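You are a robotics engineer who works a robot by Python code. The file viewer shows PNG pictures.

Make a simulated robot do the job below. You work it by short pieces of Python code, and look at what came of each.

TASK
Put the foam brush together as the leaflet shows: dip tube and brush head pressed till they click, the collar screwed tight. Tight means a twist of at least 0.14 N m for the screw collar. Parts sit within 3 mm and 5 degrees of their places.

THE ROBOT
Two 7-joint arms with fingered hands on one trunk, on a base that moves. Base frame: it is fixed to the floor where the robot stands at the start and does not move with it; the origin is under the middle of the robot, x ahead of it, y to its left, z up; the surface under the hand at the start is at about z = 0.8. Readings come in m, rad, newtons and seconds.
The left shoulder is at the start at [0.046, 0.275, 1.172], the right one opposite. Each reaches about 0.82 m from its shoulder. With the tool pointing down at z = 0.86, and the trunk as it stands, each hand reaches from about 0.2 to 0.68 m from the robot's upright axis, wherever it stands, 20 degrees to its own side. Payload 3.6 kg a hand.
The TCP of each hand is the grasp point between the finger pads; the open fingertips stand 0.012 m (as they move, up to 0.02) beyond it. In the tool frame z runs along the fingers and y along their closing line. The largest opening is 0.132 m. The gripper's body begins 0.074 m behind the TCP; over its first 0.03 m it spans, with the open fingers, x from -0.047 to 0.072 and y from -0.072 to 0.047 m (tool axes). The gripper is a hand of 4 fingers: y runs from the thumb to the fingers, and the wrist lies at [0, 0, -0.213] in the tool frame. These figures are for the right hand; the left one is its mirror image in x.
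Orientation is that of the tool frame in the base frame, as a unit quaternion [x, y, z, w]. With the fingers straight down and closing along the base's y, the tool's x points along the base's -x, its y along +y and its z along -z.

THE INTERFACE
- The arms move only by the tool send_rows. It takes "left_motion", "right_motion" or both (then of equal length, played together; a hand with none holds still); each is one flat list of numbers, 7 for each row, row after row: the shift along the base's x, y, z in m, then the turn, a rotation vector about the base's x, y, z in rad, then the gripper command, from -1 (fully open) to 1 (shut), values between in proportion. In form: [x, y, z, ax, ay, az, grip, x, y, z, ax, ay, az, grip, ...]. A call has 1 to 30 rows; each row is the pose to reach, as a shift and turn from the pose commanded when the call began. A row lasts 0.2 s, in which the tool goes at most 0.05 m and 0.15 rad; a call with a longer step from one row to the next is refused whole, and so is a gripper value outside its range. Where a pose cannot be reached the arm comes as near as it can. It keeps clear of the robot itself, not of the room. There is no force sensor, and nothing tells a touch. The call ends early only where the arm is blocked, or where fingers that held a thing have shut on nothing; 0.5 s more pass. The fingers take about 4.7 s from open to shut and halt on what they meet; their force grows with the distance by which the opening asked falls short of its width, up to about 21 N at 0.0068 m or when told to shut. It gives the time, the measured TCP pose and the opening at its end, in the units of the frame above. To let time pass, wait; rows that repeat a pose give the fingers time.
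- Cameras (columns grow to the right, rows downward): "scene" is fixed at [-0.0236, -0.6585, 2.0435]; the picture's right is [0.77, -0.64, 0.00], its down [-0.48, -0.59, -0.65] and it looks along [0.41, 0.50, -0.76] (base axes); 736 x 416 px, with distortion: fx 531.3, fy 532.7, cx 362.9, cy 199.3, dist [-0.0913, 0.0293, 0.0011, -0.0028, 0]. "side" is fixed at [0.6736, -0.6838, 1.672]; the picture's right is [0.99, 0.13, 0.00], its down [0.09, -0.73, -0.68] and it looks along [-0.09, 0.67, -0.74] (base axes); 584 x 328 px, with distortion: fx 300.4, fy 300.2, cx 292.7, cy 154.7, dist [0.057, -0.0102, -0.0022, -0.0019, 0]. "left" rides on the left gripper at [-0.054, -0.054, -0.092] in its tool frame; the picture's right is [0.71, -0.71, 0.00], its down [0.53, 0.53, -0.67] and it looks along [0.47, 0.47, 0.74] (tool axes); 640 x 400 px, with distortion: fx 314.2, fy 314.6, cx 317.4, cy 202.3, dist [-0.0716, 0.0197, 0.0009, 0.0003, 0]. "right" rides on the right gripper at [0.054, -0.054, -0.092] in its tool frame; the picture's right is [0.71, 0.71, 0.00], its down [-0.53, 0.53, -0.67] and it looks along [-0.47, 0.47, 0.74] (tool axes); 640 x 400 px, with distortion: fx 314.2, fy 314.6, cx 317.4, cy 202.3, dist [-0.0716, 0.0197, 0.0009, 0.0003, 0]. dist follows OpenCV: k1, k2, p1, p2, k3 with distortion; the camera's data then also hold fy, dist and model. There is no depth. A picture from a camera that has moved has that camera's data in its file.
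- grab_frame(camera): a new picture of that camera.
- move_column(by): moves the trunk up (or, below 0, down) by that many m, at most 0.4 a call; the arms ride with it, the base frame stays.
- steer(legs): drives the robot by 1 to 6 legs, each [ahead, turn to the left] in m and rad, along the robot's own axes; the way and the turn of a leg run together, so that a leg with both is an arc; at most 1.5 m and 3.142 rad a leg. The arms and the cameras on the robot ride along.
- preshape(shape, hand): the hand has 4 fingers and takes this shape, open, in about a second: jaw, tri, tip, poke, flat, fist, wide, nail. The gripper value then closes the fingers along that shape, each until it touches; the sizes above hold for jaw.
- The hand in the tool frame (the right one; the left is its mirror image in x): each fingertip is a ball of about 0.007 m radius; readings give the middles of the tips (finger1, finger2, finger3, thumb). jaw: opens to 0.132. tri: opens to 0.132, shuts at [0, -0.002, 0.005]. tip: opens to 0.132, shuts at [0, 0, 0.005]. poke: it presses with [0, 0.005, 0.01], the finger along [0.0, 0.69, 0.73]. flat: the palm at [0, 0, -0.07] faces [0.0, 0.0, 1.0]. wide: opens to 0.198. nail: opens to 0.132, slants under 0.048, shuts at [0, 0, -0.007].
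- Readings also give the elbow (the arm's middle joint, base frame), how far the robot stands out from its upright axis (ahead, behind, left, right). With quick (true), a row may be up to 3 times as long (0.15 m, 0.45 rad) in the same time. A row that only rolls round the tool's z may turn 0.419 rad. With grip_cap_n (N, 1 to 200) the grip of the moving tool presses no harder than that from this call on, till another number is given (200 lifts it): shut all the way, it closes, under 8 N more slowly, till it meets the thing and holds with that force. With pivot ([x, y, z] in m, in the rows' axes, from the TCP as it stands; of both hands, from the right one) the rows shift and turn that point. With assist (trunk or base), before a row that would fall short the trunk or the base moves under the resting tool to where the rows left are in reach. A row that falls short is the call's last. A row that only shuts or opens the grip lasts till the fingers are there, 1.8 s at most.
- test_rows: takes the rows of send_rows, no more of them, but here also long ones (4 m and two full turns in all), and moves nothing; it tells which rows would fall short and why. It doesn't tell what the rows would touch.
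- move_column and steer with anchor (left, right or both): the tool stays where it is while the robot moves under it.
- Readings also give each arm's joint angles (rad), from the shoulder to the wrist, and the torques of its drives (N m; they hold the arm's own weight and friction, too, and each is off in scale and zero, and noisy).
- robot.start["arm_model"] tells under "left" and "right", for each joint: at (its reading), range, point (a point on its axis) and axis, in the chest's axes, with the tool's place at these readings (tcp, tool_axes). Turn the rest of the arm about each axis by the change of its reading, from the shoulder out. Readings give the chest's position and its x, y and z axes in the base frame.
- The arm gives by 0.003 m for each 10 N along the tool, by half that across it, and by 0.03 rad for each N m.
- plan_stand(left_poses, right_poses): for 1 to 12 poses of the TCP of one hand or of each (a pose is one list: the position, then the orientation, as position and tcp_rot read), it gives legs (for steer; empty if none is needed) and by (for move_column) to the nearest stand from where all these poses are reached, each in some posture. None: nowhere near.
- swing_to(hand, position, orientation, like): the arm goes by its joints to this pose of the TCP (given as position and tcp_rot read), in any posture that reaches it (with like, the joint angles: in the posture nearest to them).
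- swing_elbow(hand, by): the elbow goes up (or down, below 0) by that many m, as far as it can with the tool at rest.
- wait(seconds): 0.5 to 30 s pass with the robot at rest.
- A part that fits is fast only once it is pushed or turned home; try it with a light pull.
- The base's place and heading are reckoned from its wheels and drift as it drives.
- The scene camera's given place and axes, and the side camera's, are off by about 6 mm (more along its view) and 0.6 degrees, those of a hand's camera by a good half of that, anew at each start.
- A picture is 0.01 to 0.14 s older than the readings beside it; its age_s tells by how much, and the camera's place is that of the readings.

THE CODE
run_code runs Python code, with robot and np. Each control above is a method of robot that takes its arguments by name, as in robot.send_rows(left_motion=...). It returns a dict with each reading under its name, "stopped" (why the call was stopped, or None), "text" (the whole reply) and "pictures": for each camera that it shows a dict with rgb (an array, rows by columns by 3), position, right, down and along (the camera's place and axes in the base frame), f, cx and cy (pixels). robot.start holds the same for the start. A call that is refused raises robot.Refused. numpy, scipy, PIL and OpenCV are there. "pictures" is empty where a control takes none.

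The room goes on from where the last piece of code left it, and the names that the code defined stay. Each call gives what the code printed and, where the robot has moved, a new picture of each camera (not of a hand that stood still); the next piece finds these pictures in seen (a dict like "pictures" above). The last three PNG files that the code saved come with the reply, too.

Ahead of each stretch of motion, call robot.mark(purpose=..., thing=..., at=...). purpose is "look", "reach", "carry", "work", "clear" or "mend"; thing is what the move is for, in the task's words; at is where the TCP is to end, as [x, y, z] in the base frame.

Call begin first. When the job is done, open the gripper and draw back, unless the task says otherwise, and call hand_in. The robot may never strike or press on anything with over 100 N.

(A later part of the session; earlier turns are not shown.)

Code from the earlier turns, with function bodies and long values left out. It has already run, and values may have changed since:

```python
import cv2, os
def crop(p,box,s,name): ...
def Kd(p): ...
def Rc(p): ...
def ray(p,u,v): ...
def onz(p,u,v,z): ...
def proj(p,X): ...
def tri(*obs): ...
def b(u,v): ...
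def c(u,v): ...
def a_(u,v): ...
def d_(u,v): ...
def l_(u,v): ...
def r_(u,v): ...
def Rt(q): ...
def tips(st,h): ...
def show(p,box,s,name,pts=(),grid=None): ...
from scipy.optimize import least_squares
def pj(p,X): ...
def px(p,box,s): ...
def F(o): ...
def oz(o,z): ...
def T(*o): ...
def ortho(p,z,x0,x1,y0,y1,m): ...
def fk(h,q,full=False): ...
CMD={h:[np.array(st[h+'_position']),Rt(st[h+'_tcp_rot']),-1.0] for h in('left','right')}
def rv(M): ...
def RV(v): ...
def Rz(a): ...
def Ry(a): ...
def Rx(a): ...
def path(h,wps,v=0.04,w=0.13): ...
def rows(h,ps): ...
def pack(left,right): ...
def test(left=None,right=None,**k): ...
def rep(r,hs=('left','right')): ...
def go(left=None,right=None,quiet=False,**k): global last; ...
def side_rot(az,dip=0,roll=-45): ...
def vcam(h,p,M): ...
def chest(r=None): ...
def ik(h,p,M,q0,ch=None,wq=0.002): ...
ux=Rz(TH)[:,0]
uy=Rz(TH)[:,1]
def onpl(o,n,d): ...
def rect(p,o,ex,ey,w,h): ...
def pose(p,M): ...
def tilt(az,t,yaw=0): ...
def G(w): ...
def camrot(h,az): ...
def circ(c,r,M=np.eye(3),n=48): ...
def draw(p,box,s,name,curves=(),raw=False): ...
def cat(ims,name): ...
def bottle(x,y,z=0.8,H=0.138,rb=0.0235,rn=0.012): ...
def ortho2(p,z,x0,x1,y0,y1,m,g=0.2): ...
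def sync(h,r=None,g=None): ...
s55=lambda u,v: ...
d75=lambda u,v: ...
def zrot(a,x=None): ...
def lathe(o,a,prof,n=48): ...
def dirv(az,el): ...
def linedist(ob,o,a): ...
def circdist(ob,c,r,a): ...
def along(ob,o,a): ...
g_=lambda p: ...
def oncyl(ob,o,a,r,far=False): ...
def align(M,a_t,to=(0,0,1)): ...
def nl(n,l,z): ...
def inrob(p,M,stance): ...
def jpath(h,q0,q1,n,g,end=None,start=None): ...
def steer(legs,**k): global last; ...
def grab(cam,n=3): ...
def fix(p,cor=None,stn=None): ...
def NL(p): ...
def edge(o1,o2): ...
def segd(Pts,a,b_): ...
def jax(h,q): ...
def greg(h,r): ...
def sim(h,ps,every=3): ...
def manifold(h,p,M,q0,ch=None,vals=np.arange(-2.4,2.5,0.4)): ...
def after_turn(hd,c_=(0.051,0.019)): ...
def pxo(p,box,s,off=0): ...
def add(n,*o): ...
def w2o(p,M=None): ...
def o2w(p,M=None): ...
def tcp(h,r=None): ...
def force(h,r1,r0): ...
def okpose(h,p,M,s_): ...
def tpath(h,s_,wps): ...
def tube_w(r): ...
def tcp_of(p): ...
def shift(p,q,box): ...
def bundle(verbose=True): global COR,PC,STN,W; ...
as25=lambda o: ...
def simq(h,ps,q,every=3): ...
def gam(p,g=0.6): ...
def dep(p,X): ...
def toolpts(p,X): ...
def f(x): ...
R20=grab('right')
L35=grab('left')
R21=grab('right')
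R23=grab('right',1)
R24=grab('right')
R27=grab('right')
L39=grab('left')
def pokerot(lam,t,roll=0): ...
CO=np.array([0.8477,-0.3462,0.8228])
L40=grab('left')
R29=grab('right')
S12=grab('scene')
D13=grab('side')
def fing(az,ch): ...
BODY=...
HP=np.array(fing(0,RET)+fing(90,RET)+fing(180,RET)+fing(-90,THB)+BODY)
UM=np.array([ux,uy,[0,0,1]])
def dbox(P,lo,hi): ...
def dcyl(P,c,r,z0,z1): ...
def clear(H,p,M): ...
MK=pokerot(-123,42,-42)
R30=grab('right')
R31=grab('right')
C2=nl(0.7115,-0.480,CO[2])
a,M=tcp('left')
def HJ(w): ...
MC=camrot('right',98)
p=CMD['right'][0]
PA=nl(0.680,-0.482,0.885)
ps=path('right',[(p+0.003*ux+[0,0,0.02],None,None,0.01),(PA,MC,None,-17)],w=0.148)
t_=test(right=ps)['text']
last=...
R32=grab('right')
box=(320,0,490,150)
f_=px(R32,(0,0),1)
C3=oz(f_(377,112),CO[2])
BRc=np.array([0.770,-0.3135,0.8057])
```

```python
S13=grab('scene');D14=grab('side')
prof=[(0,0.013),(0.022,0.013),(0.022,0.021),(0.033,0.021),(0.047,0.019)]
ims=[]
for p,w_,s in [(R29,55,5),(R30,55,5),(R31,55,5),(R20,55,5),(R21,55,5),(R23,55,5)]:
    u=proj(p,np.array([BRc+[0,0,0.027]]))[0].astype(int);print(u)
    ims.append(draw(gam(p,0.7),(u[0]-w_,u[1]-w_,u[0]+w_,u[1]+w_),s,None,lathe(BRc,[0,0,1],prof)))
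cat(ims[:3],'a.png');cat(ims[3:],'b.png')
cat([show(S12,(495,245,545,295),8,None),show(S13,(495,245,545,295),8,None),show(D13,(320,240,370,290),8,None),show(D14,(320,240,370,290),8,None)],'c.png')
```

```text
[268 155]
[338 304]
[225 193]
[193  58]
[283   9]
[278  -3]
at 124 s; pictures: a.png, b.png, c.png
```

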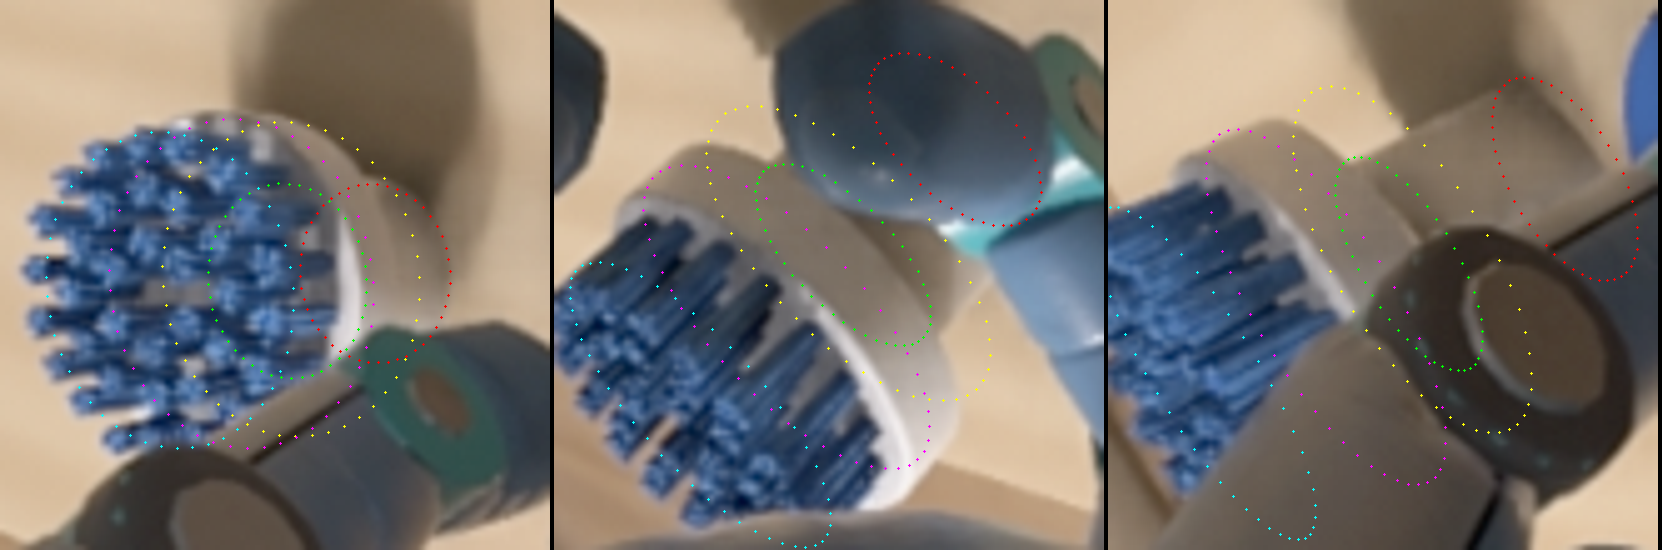

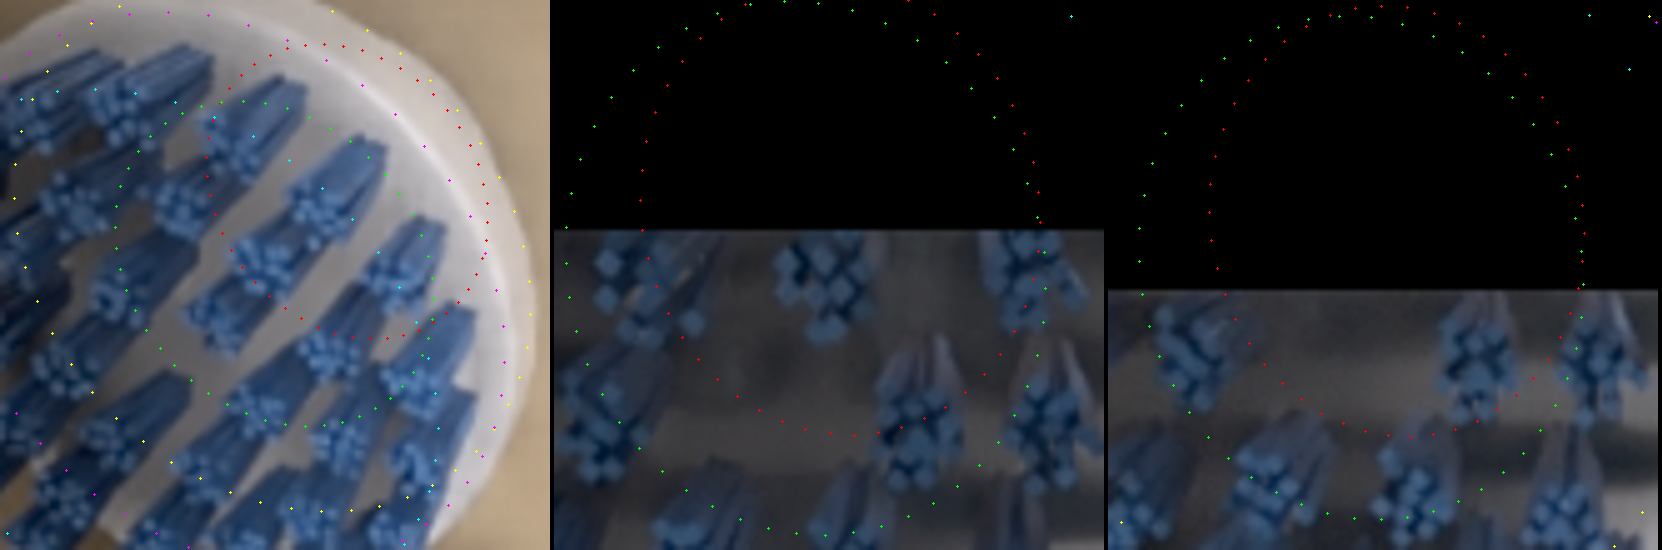

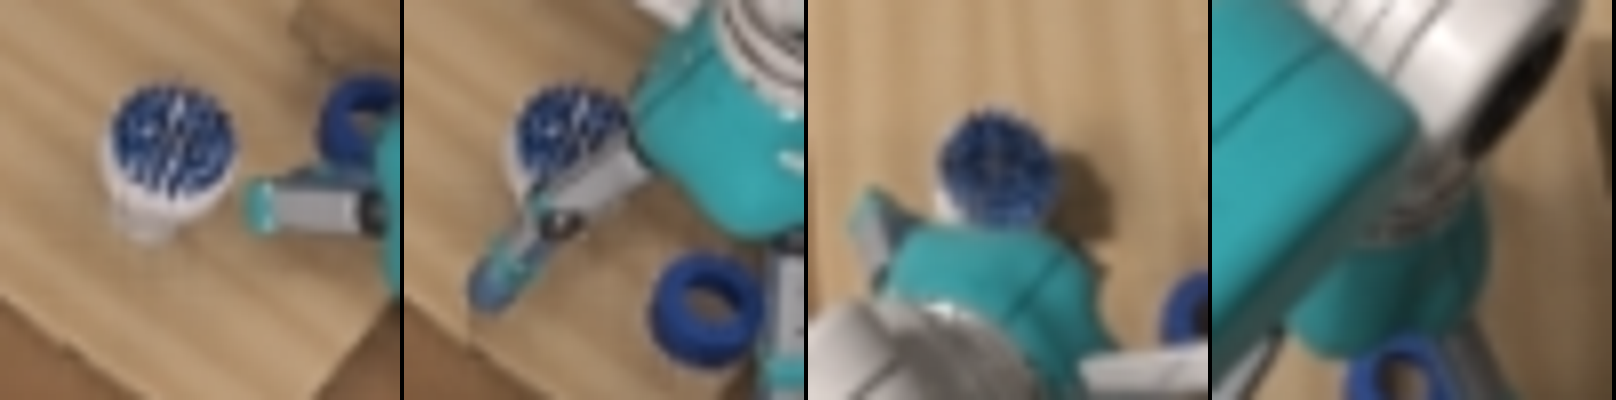

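```python
def fitcirc(groups,c0):
    # groups: list of (z0,r0,[obs]) sharing one vertical axis
    def res(x):
        o=[]
        for k,(z,r,obs) in enumerate(groups):
            C=circ([x[0],x[1],x[2+2*k]],x[3+2*k],n=720)
            for p,u,v in obs:
                o.append(np.min(np.linalg.norm(proj_(p,C)-[u,v],axis=1)))
            o+= [100*(x[2+2*k]-z),100*(x[3+2*k]-r)]
        return np.array(o)
    x0=np.r_[c0[:2],np.array([[z,r] for z,r,_ in groups]).ravel()]
    s=least_squares(res,x0,diff_step=None,x_scale=0.001,loss='soft_l1');return s.x,s.fun
proj_=lambda p,X:pj(fix(p),X)
a30=pxo(R30,(283,249),5,554);a31=pxo(R31,(170,138),5,1108);a29=px(R29,(213,100),5);a20=px(R20,(138,3),5);a32=px(R32,(320,0),7)
top=[a30(*u) for u in[(618,212),(740,235),(820,305),(872,372),(910,450),(900,500)]]+[a31(*u) for u in[(1178,165),(1220,168),(1282,218),(1352,303)]]+[a29(*u) for u in[(280,140),(335,200),(358,260),(358,320),(335,370)]]+[a20(*u) for u in[(300,55),(420,150),(495,270),(515,380)]]+[a32(*u) for u in[(340,150),(450,255),(600,303),(760,275),(870,205)]]
bot=[a30(*u) for u in[(700,148),(760,160),(850,230),(930,330),(958,410)]]+[a31(*u) for u in[(1265,122),(1310,135),(1370,185),(1415,240)]]+[a29(*u) for u in[(290,128),(360,185),(395,280)]]+[a20(*u) for u in[(380,35),(480,150),(533,300)]]
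stem=[a31(*u) for u in[(1520,82),(1570,105),(1615,160)]]+[a29(*u) for u in[(390,180),(435,220),(450,280)]]
x,f=fitcirc([(0.842,0.0215,top),(0.834,0.0215,bot),(0.806,0.013,stem)],BRc);print(x.round(4),f.round(1))
BRc=np.array([x[0],x[1],0.806]);BRn=NL(BRc);print(BRn)
def clear(H,p,M):
    P=(p+H[:,:3]@M.T)@UM.T;r=H[:,3]
    return np.array([np.minimum(dcyl(P,BRn,0.0225,0.832,0.857),dcyl(P,BRn,0.0135,0.8,0.84))-r,dbox(P,(0.816,-0.462,0.8),(0.827,-0.413,0.94))-r,dbox(P,(0.768,-0.462,0.934),(0.827,-0.413,0.943))-r,P[:,2]-r-0.806,0.8765-P[:,0]-r]).min(1)
C3=oz(a32(393,790),0.824);print(C3,NL(C3))
a,M=tcp_of(R32);f_=px(R32,(0,0),1)
for nm,uv,nrm,off in [('f1 kn',(487,143),1,-0.008),('f1 j2',(476,68),1,-0.007)]:
    n_=M[:,nrm];X=onpl(f_(*uv),n_,n_@a+off);print(nm,(M.T@(X-a)).round(4))
for az in (88,91,94,98):
  print(az,[clear(HJ(w),C3+[0,0,-0.002],camrot('right',az))[[0,2]].round(4) for w in(0.035,0.05,0.056)])
```

```text
[ 0.7688 -0.3143  0.8442  0.022   0.8355  0.022   0.8073  0.0145] [0.3 0.3 0.3 0.2 0.1 2.2 1.7 1.  0.2 1.2 0.6 0.8 0.9 0.1 2.8 3.6 2.2 0.3 0.7 4.4 3.8 2.6 0.2 2.7 0.2 0.1 0.6 0.7 0.5 0.7 1.2 1.  0.5 0.3 0.9 0.3 0.1
 0.1 0.6 0.2 0.3 0.2 0.  0.6 0.1 0.3 1.3 0.1 1.1 0.1 0.1]
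[ 0.7183 -0.4171  0.806 ]
[ 0.7707 -0.3778  0.824 ] [ 0.7114 -0.4802  0.824 ]
f1 kn [ 0.0576 -0.008  -0.0403]
f1 j2 [ 0.066  -0.007  -0.0128]
88 [array([0.0074, 0.013 ]), array([0.0078, 0.013 ]), array([0.0081, 0.013 ])]
91 [array([0.0099, 0.0135]), array([0.0105, 0.0135]), array([0.0109, 0.0135])]
94 [array([0.0086, 0.0137]), array([0.0091, 0.0137]), array([0.0094, 0.0137])]
98 [array([0.0051, 0.0131]), array([0.0053, 0.0131]), array([0.0056, 0.0131])]
at 124 s; pictures: none, as the robot has not moved
```

```python
MC=camrot('right',92);PC=np.array([0.7712,-0.3776,0.8205])
ps=path('right',[(PC+[0,0,0.045],MC,G(0.066),-10),(PC+[0,0,0.02],None,G(0.056),-3),(PC,None,None,-3)])
Wd=lambda g:(1-g)*0.066
cl=np.array([clear(HJ(Wd(g)+0.006),p,M) for p,M,g in ps]);print(cl.min(0).round(4))
t_=test(right=ps)['text'];print(t_)
if t_.startswith('every') and cl[:,:3].min()>0.008: go(right=ps)
```

```text
[0.0091 0.0438 0.0054 0.002  0.1043]
every row is in reach
right fingertips at the last pose, as now bent (base frame): [[0.819, -0.327, 0.817], [0.822, -0.426, 0.817], [0.723, -0.429, 0.817], [0.72, -0.331, 0.817]]
at 124 s; pictures: scene, side
```

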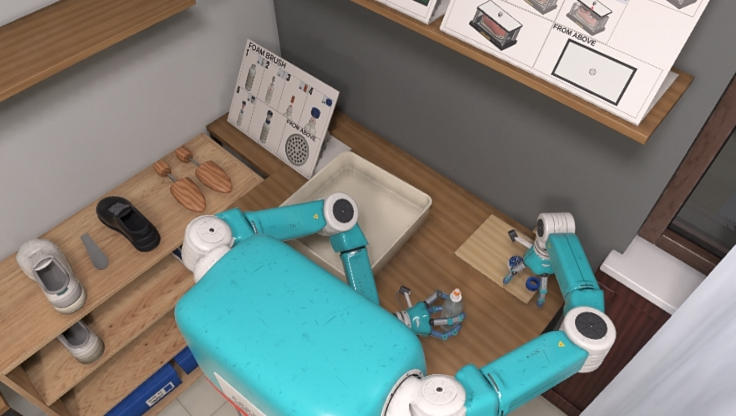

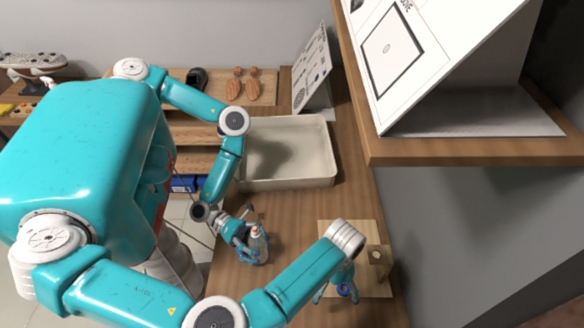

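```python
ps=path('right',[(PC+[0,0,0.05]-0.016*ux-0.006*uy,MC,G(0.068),-9),(PC+[0,0,0.025]-0.005*ux-0.004*uy,None,G(0.056),-3),(PC+[0,0,0.016],None,None,-1),(PC,None,None,-3)])
cl=np.array([clear(HJ(Wd(g)+0.006),p,M) for p,M,g in ps]);print(cl.round(4))
t_=test(right=ps)['text'];print(t_)
if t_.startswith('every') and cl[:,:3].min()>0.007: go(right=ps)
```

```text
[[0.0139 0.0646 0.0214 0.0649 0.1251]
 [0.0123 0.0648 0.0209 0.0633 0.1253]
 [0.011  0.0649 0.0206 0.0617 0.1254]
 [0.0102 0.0641 0.0205 0.0601 0.1246]
 [0.01   0.0631 0.0204 0.0584 0.1236]
 [0.0104 0.0621 0.0197 0.0568 0.1226]
 [0.0114 0.0612 0.0192 0.0552 0.1217]
 [0.0128 0.0603 0.0188 0.0536 0.1208]
 [0.0146 0.0595 0.0185 0.052  0.12  ]
 [0.0129 0.0566 0.0181 0.0437 0.1171]
 [0.0121 0.0537 0.0176 0.0353 0.1142]
 [0.0124 0.0508 0.0169 0.027  0.1113]
 [0.0119 0.0458 0.0129 0.018  0.1063]
 [0.0118 0.0458 0.013  0.0127 0.1063]
 [0.0118 0.0458 0.0137 0.0073 0.1063]
 [0.0118 0.0458 0.013  0.002  0.1063]]
every row is in reach
right fingertips at the last pose, as now bent (base frame): [[0.819, -0.327, 0.817], [0.822, -0.426, 0.817], [0.723, -0.429, 0.817], [0.72, -0.331, 0.817]]
t 128.0 stopped None
right [ 0.7691 -0.379   0.8223] err [-0.0021 -0.0014  0.0018] rot err [-0.0016  0.0037 -0.004 ] w 0.057
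  q [1.29, 0.642, -1.323, 0.902, -1.623, 1.353, -1.656] tau [16.63, 5.07, 4.5, 0.83, -0.05, -0.06, -0.03] elbow [0.5395, -0.5416, 1.1036]
  tips [[0.0336, 0.0003, 0.0049], [0.0001, 0.0336, 0.0054], [-0.0337, -0.0004, 0.0051], [-0.0002, -0.0357, 0.0049]]
base [0.1311, -0.2505, 0.227] chest [0.1363, -0.2524, 1.1481] [0.0285, 0.0066, 0.9996] [-0.425, 0.25]
at 128 s; pictures: scene, right, side
```

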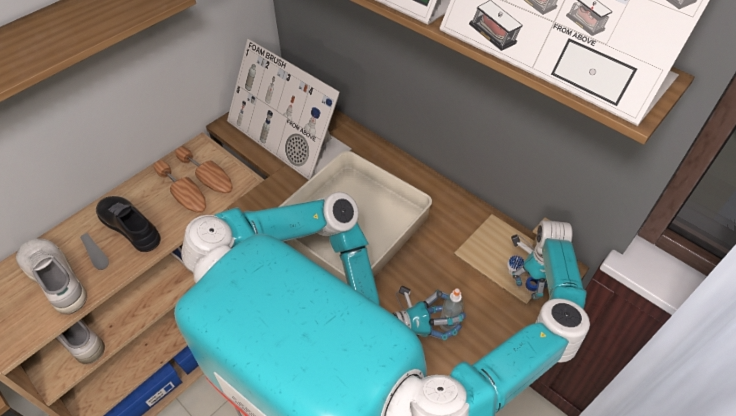

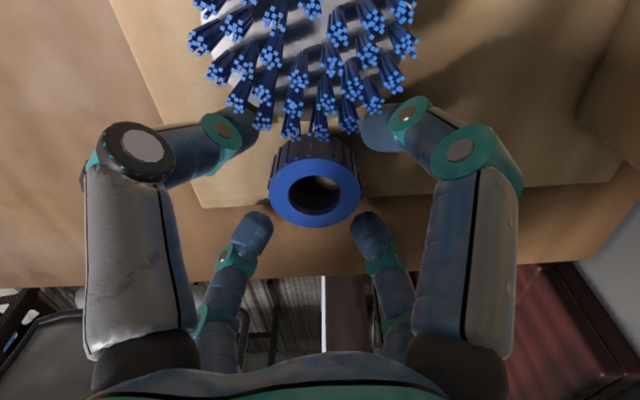

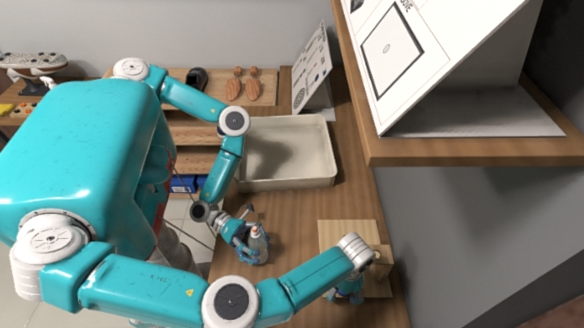

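```python
R33=grab('right');box=(210,90,430,260)
def bluefit(p,box,thr=110,z0=0.0,r0=0.0175,dbg=None):
    "fit circle (tool frame, normal = tool z) to the outer edge of the bright blue top face"
    s=4;im=show(p,box,s,None).astype(int);m=((im[...,2]-im[...,0]>45)&(im[...,2]>thr)).astype(np.uint8)
    m=cv2.morphologyEx(m,cv2.MORPH_OPEN,np.ones((7,7)))
    cs,hi=cv2.findContours(m,cv2.RETR_CCOMP,cv2.CHAIN_APPROX_NONE);cs=sorted(cs,key=cv2.contourArea)[::-1][:2]
    return [np.c_[box[0]+(c[::12,0,0]+.5)/s-.5,box[1]+(c[::12,0,1]+.5)/s-.5] for c in cs]
cs=bluefit(R33,(262,150,370,235),thr=75)
a,M=tcp_of(R33)
for z in (0.8228,0.824,0.8255):
  for c in cs:
    P=np.array([oz((R33,u,v),z) for u,v in c]);A=np.c_[2*P[:,:2],np.ones(len(P))];s_=np.linalg.lstsq(A,(P[:,:2]**2).sum(1),rcond=None)[0]
    print(z,s_[:2].round(4),(s_[:2]-a[:2]).round(4),np.sqrt(s_[2]+s_[:2]@s_[:2]).round(4))
print(a)
tt=np.array(last['right_fingertips'])
draw(gam(R33,0.7),box,6,'a.png',[circ(C3,0.0175),circ(C3,0.0102),circ(C3-[0,0,0.0175],0.0175),toolpts(R33,tt),toolpts(R33,[[0,0,z] for z in (-0.005,0,0.005)])]);
```

```text
0.8228 [ 0.7696 -0.3801] [-0.0009 -0.0015] 0.0149
0.824 [ 0.7696 -0.379 ] [-0.0009 -0.0005] 0.0147
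0.8255 [ 0.7696 -0.3777] [-0.0009  0.0008] 0.0144
[ 0.7705 -0.3786  0.822 ]
at 128 s; pictures: a.png
```

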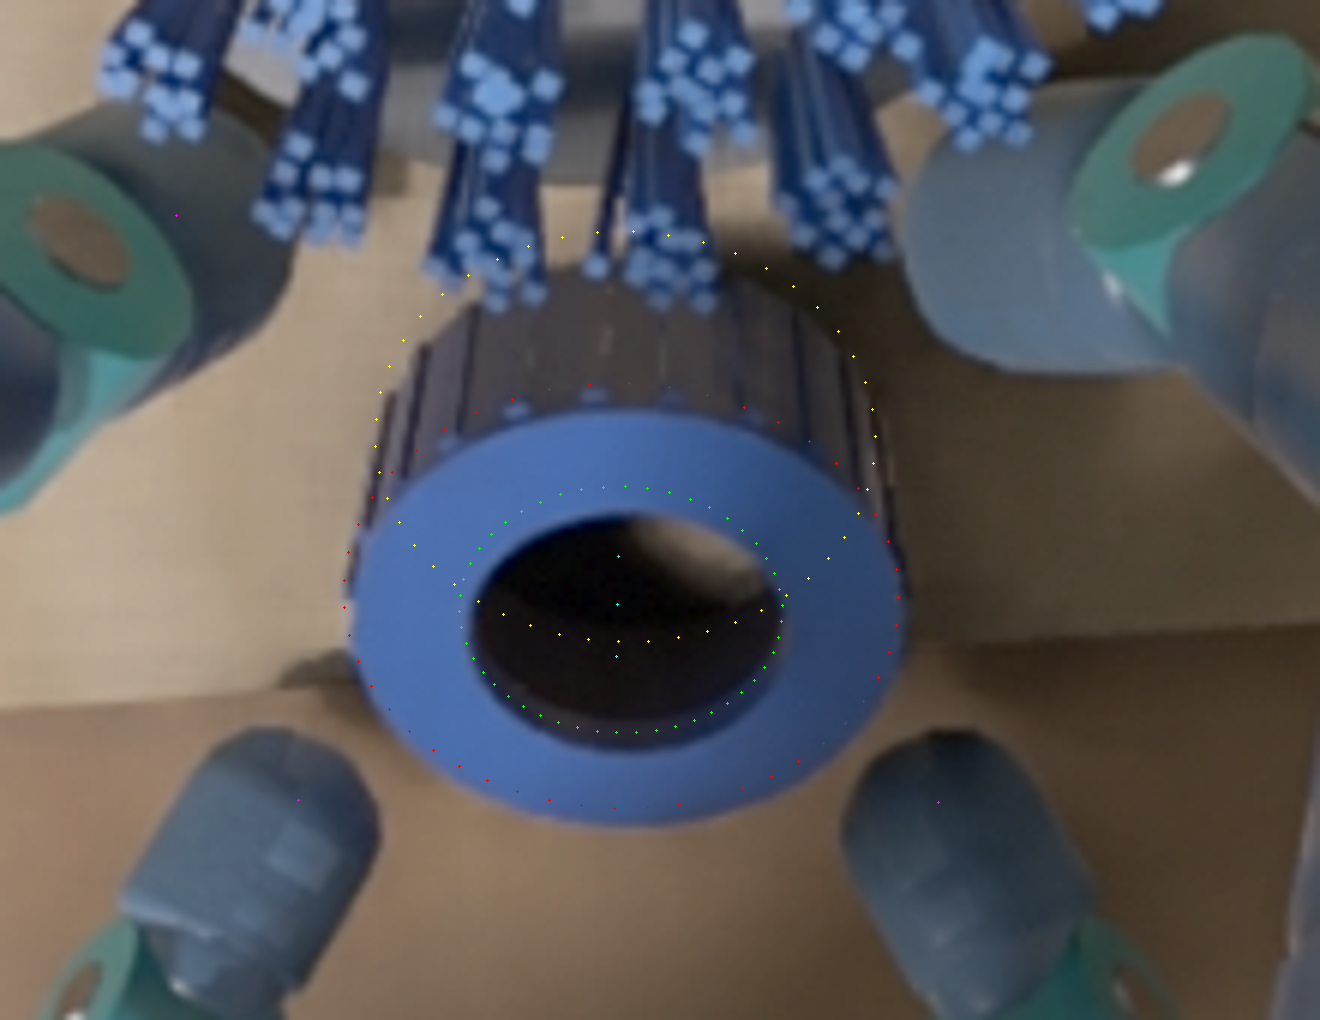

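```python
P1=CMD['right'][0]+[0.0008,-0.0005,-0.0015]
go(right=path('right',[(P1,None,G(0.048),-2),(None,None,1,-1),(None,None,1,-2)]),grip_cap_n=6)
R34=grab('right')
```

```text
t 130.6 stopped None
right [ 0.7706 -0.3789  0.8218] err [-0.0014 -0.0008  0.0028] rot err [-0.0016  0.0037 -0.004 ] w 0.0311
  q [1.286, 0.639, -1.323, 0.894, -1.623, 1.349, -1.663] tau [16.99, 4.27, 4.59, 0.58, -0.01, -0.04, -0.05] elbow [0.542, -0.5412, 1.1014]
  tips [[0.0227, 0.0003, 0.0046], [0.0003, 0.0206, 0.0048], [-0.0205, 0.0003, 0.0045], [-0.0007, -0.0221, 0.0049]]
base [0.1311, -0.2505, 0.227] chest [0.1363, -0.2524, 1.1481] [0.0286, 0.0066, 0.9996] [-0.425, 0.25]
at 131 s; pictures: scene, right, side
```

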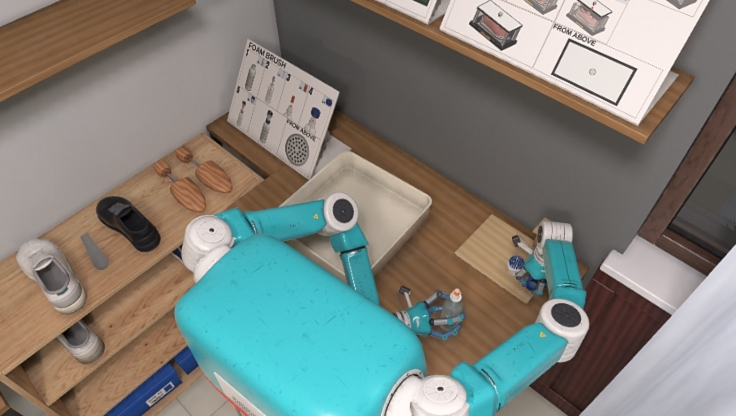

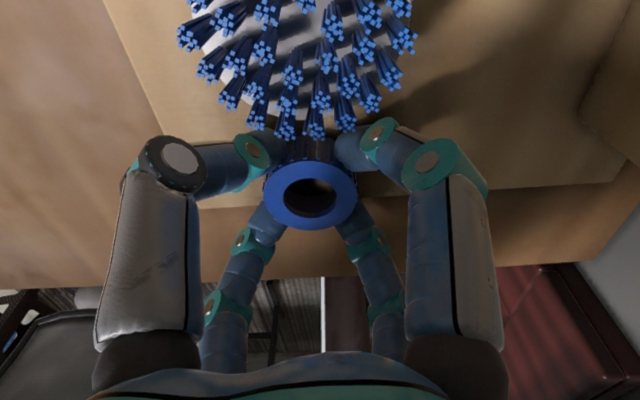

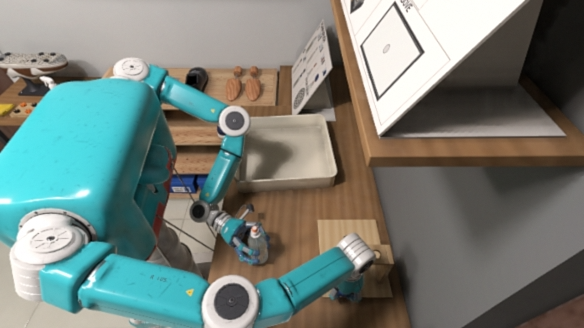

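```python
robot.mark(purpose='carry',thing='screw collar',at=[0.526,-0.309,0.942])
ps=path('right',[(P1+[0,0,0.012],None,None,0.006),(P1+[0,0,0.03]-0.007*ux-0.008*uy,None,None,0.011)])
print(np.array([clear(HJ(0.031),p,M) for p,M,g in ps]).min(0))
go(right=ps);R35=grab('right');print(shift(R34,R35,(270,165,350,228)))
cat([show(gam(R34,.7),(230,110,400,260),4,None),show(gam(R35,.7),(230,110,400,260),4,None)],'a.png')
```

```text
[0.0101 0.0511 0.0124 0.0065 0.1116]
t 131.9 stopped None
right [ 0.7641 -0.388   0.8509] err [-0.0021 -0.001   0.0019] rot err [-0.0034  0.0029 -0.004 ] w 0.0311
  q [1.311, 0.723, -1.312, 1.018, -1.609, 1.393, -1.614] tau [16.29, 4.16, 5.11, 0.2, 0.03, 0.0, -0.1] elbow [0.5397, -0.5645, 1.1196]
  tips [[0.0227, 0.0003, 0.0046], [0.0003, 0.0206, 0.0048], [-0.0205, 0.0003, 0.0045], [-0.0007, -0.0221, 0.0049]]
base [0.1311, -0.2505, 0.227] chest [0.1363, -0.2524, 1.1481] [0.0286, 0.0066, 0.9996] [-0.425, 0.25]
[-0.14  0.57]
at 132 s; pictures: scene, right, side, a.png
```

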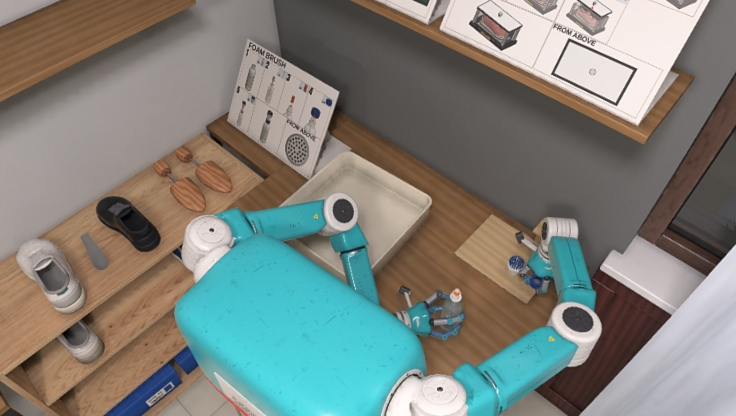

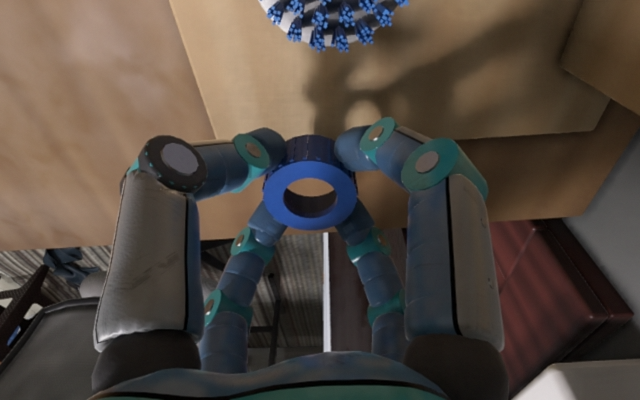

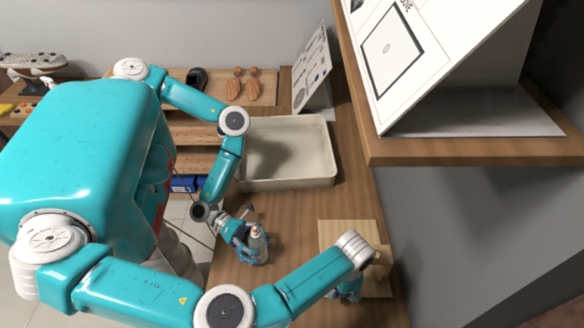

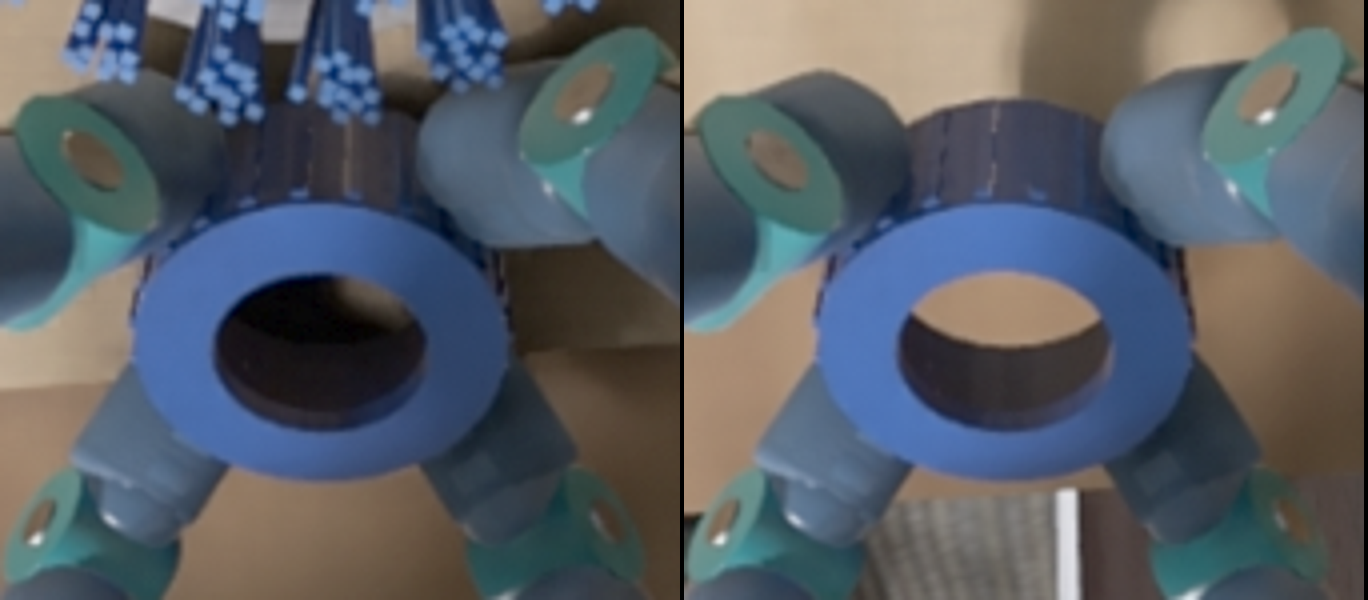

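```python
def fit_tool_circle(p,groups,z0):
    a,M=tcp_of(p)
    def res(x):
        return np.array([np.min(np.linalg.norm(proj_(p,a+circ([x[0],x[1],x[2]+dz],r,n=1440)@M.T)-[u,v],axis=1)) for r,dz,obs in groups for _,u,v in obs])
    s=least_squares(res,[0.0005,-0.0005,z0],x_scale=0.001);return s.x,s.fun
f_=pxo(R35,(230,110),4,684)
print(fit_tool_circle(R35,[(0.0174,0,[f_(*u) for u in[(816,345),(1004,203),(1193,345),(1005,480)]]),(0.0100,0,[f_(*u) for u in[(897,352),(1004,271),(1113,352),(1005,431)]])],-0.004))
AZ=205;MS=camrot('right',AZ);PS=np.array([0.526,-0.309,0.978])-MS@[0.0009,-0.0009,0]
ps=path('right',[(nl(0.68,-0.487,0.89),camrot('right',105),None,-3),([0.61,-0.34,1.0],camrot('right',165),None,-8),(PS+[0,0,0.026],MS,None,-6),(PS,None,None,0.009)])
print(np.array([clear(HJ(0.031),p,M) for p,M,g in ps]).min(0))
t_=test(right=ps)['text'];print(t_);sim('right',ps)
if t_.startswith('every'): go(right=ps)
```

```text
(array([-0.0005, -0.0008, -0.005 ]), array([0.4715, 0.5565, 0.326 , 0.6688, 0.147 , 0.1138, 0.2548, 0.1537]))
[0.021  0.0692 0.0271 0.0442 0.1297]
every row is in reach
right fingertips at the last pose, as now bent (base frame): [[0.506, -0.302, 0.975], [0.534, -0.289, 0.975], [0.547, -0.316, 0.975], [0.519, -0.33, 0.975]]
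[ 1.32  0.76 -1.31  1.09 -1.61  1.4  -1.65] 0.0 elbow [ 0.542 -0.574  1.125] wrist [ 0.757 -0.388  1.076]
[ 1.35  0.87 -1.29  1.34 -1.58  1.46 -1.78] 0.0 elbow [ 0.537 -0.601  1.149] wrist [ 0.724 -0.383  1.117]
[ 1.4   0.94 -1.26  1.58 -1.55  1.52 -1.98] 0.0 elbow [ 0.533 -0.616  1.171] wrist [ 0.675 -0.364  1.158]
[ 1.46  0.97 -1.22  1.77 -1.49  1.59 -2.2 ] 0.0 elbow [ 0.531 -0.619  1.191] wrist [ 0.626 -0.346  1.199]
[ 1.49  0.96 -1.18  1.91 -1.45  1.61 -2.4 ] 0.0 elbow [ 0.532 -0.614  1.198] wrist [ 0.582 -0.33   1.214]
[ 1.5   0.92 -1.17  2.03 -1.44  1.62 -2.59] 0.0 elbow [ 0.536 -0.603  1.198] wrist [ 0.541 -0.314  1.216]
[ 1.48  0.89 -1.18  2.07 -1.48  1.6  -2.65] 0.0 elbow [ 0.538 -0.597  1.188] wrist [ 0.527 -0.308  1.2  ]
[ 1.46  0.89 -1.19  2.07 -1.5   1.59 -2.65] 0.0 elbow [ 0.538 -0.598  1.184] wrist [ 0.527 -0.308  1.191]
t 136.4 stopped None
right [ 0.526  -0.3089  0.9803] err [-0.0012 -0.0004  0.0023] rot err [ 0.0016 -0.0023  0.0013] w 0.0304
  q [1.468, 0.895, -1.185, 2.082, -1.489, 1.597, -2.648] tau [13.52, 3.54, 6.08, 0.11, -0.02, 0.02, -0.05] elbow [0.5348, -0.6004, 1.1847]
  tips [[0.0227, 0.0003, 0.0046], [0.0003, 0.0206, 0.0048], [-0.0205, 0.0003, 0.0045], [-0.0007, -0.0221, 0.0049]]
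base [0.1311, -0.2505, 0.227] chest [0.1363, -0.2524, 1.1472] [0.0288, 0.0067, 0.9996] [-0.425, 0.25]
at 136 s; pictures: scene, right, side
```

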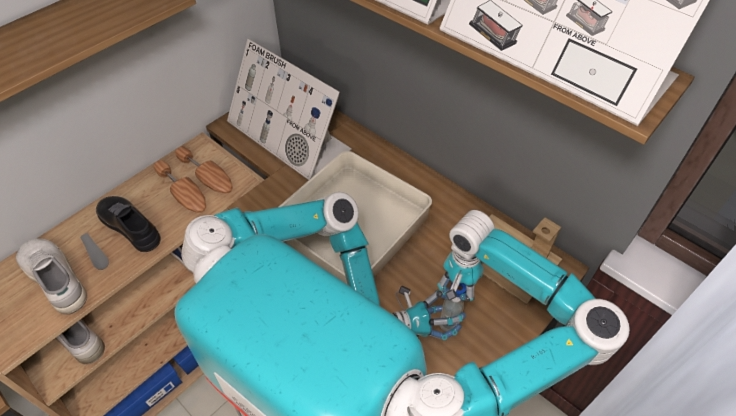

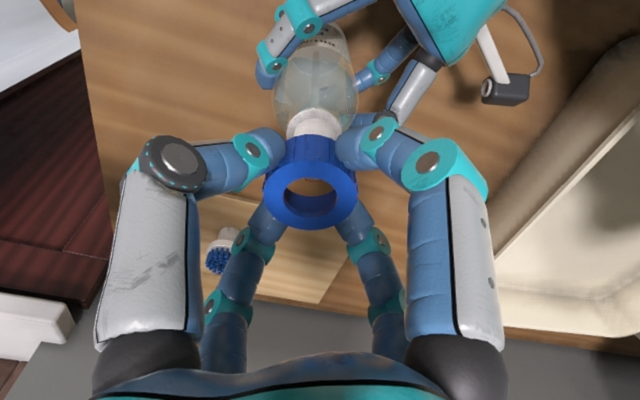

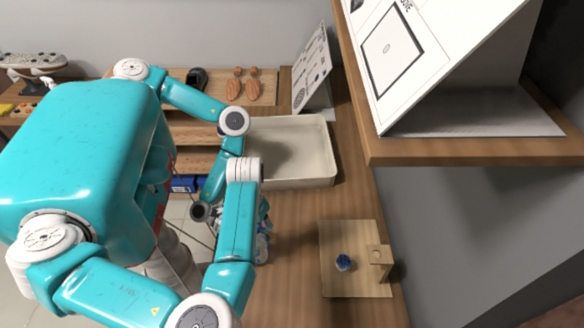

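```python
R36=grab('right');L41=grab('left')
AX=np.array([0.524,-0.3098,0]);NP=[(0.921,0.0133),(0.9384,0.0133),(0.9585,0.0097),(0.971,0.0068)]
CT_=np.array([-0.0005,-0.0008,-0.005]);ct=toolpts(R36,[CT_])[0];print(ct)
draw(gam(R36,.9),(250,80,375,240),7,'a.png',lathe(AX,[0,0,1],NP)+[np.r_[circ(ct,0.0174),circ(ct-[0,0,0.0178],0.0174)]])
show(L41,(400,90,640,360),4,'b.png');
```

```text
[ 0.5258 -0.3111  0.984 ]
at 136 s; pictures: a.png, b.png
```

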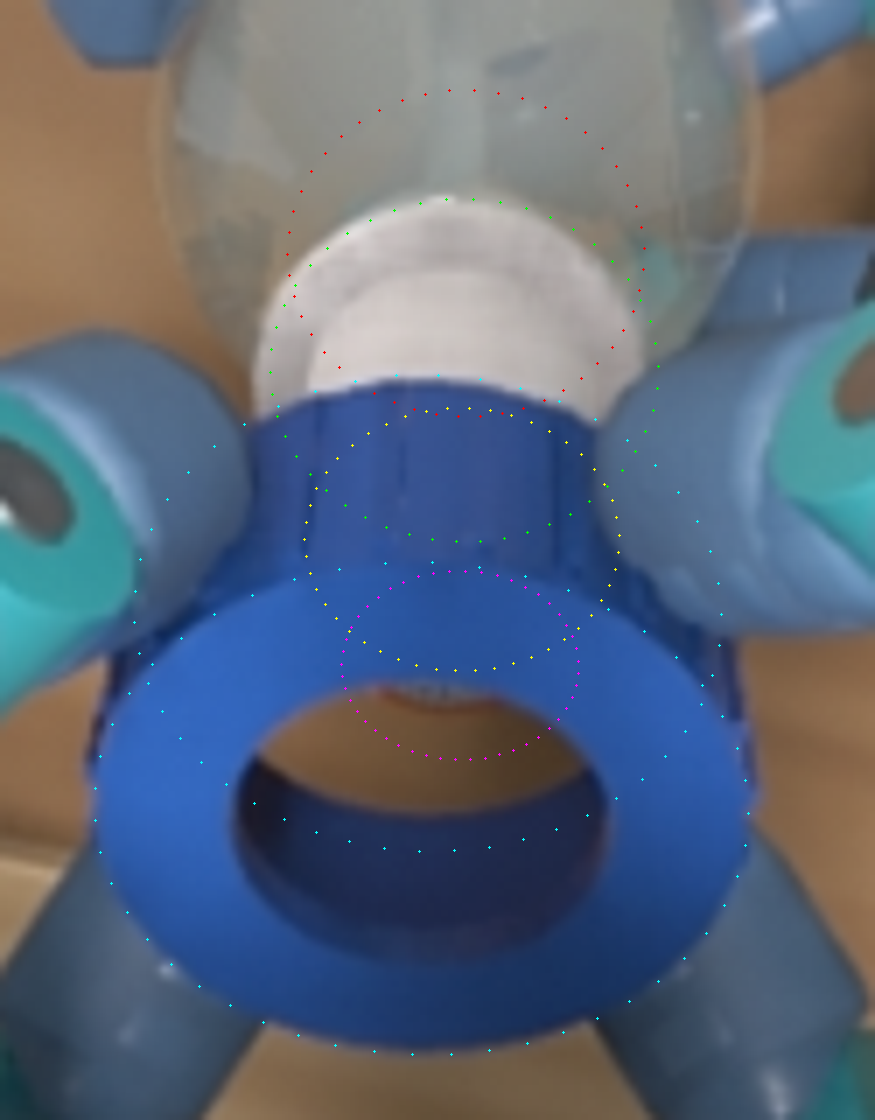

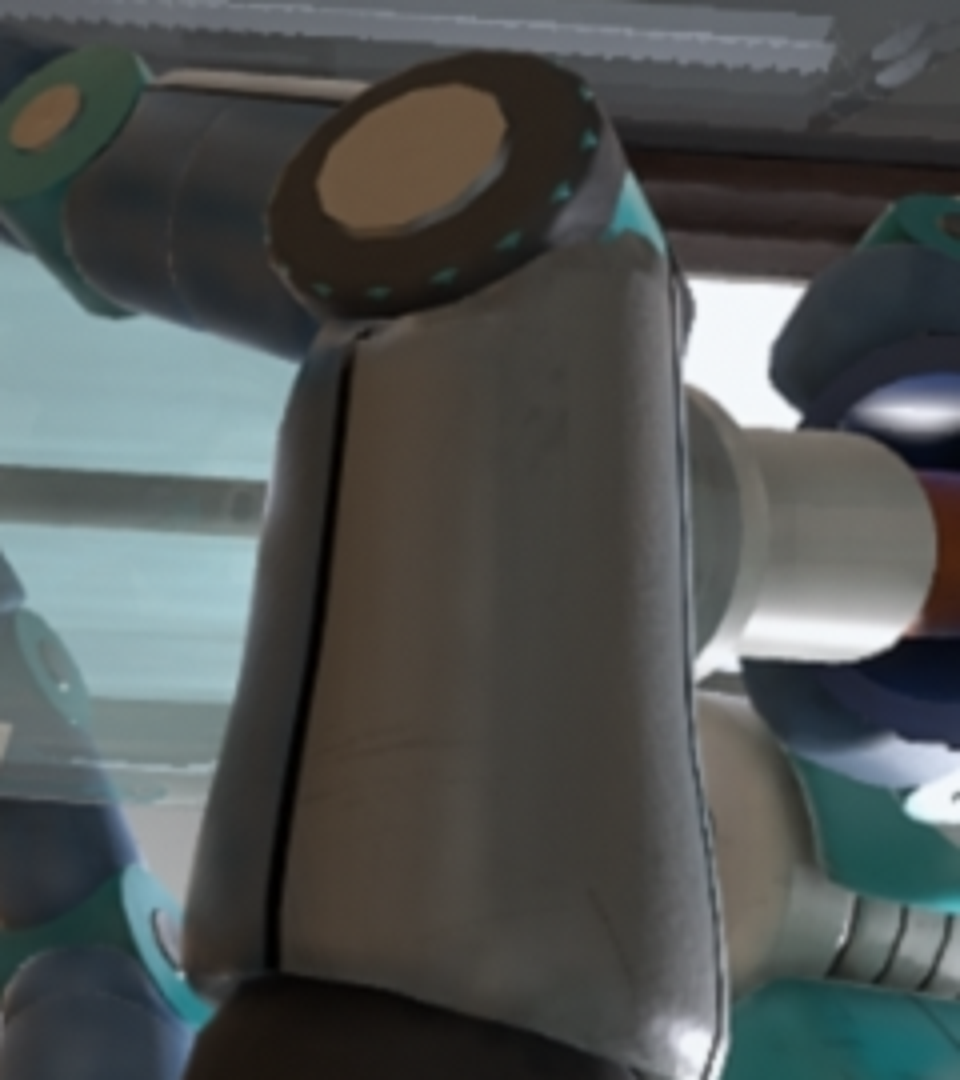

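```python
cat([show(gam(p,.7),(560,160,640,290),6,None) for p in (L35,L39,L40,L41)],'a.png')
cat([draw(gam(p,.9),(265,70,360,210),6,None,lathe(AX,[0,0,1],NP)) for p in (R27,R36,R24)],'b.png')
```

```text
at 136 s; pictures: a.png, b.png
```

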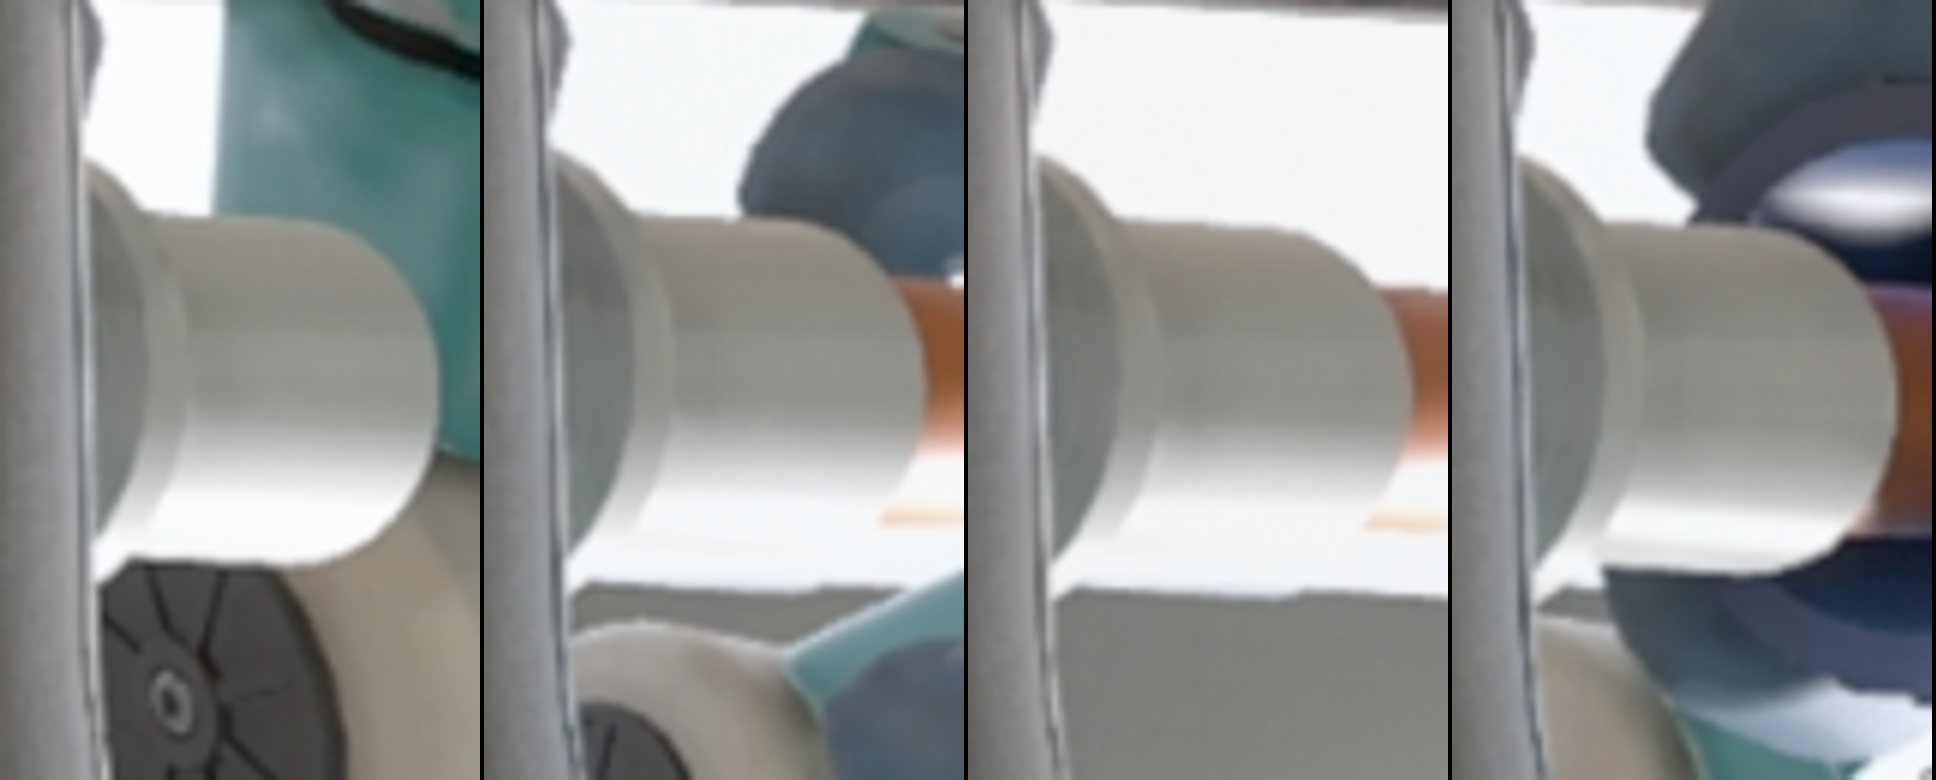

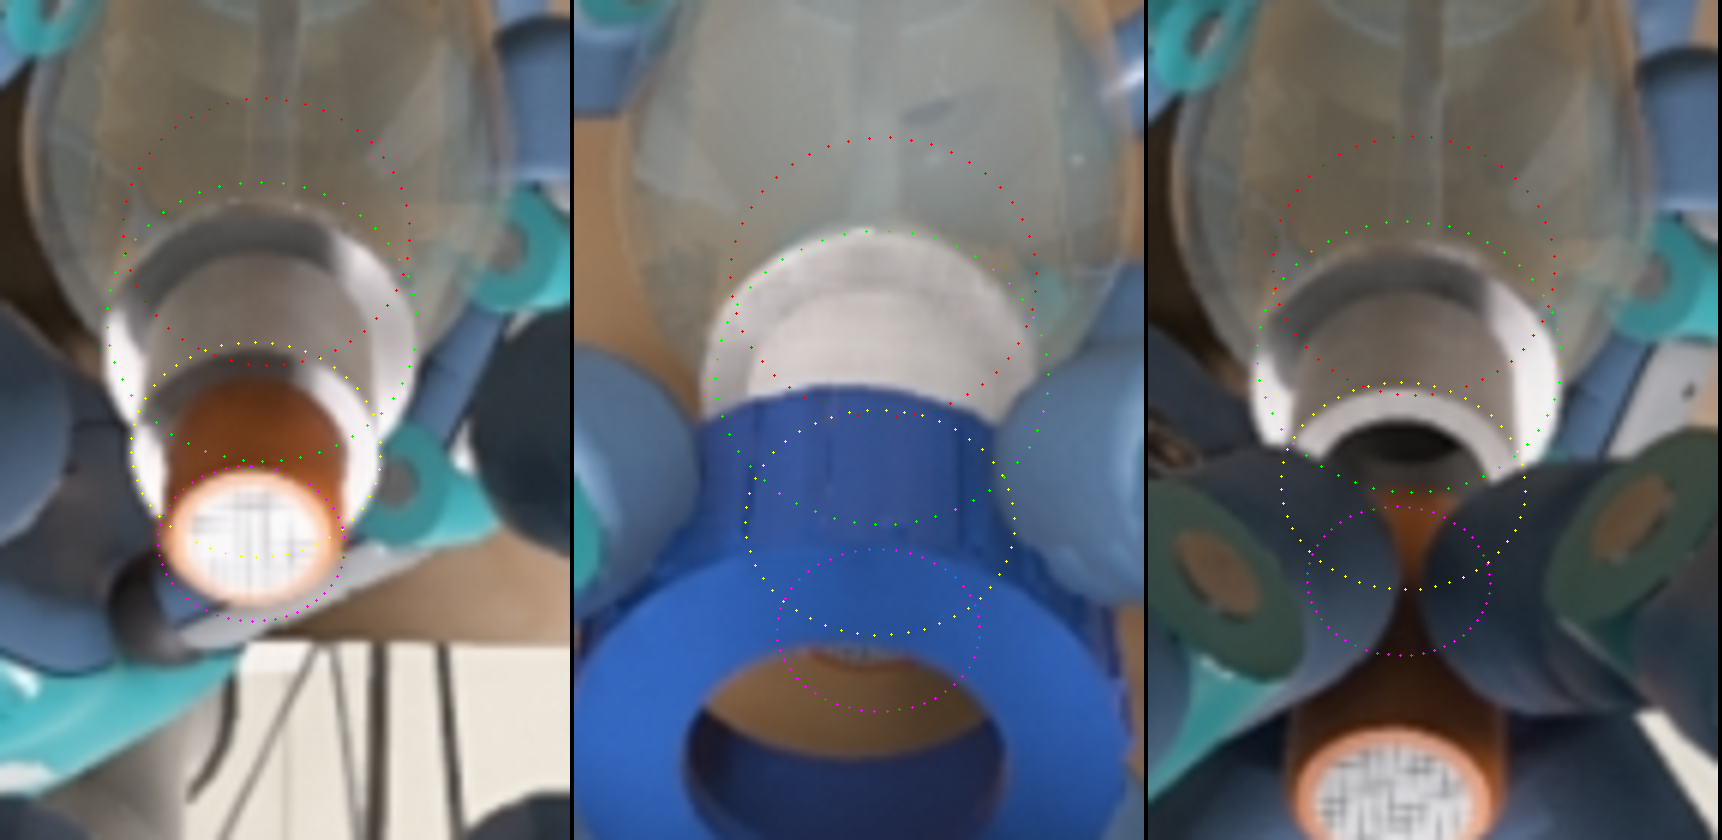

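```python
P2=CMD['right'][0]+[-0.0019,0.0003,-0.0195]
go(right=path('right',[(P2+[0,0,0.012],None,None,-2),(P2,None,None,-2)]))
```

```text
t 137.7 stopped None
right [ 0.5241 -0.3095  0.9605] err [-0.0012 -0.0013  0.002 ] rot err [ 0.0016 -0.0023 -0.0006] w 0.0304
  q [1.433, 0.883, -1.211, 2.091, -1.539, 1.573, -2.637] tau [13.55, 3.16, 6.04, 0.32, 0.03, 0.01, -0.06] elbow [0.5407, -0.5966, 1.1736]
  tips [[0.0227, 0.0003, 0.0046], [0.0003, 0.0206, 0.0048], [-0.0205, 0.0003, 0.0045], [-0.0007, -0.0221, 0.0049]]
base [0.1311, -0.2505, 0.227] chest [0.1363, -0.2524, 1.1472] [0.0288, 0.0067, 0.9996] [-0.425, 0.25]
at 138 s; pictures: scene, right, side
```

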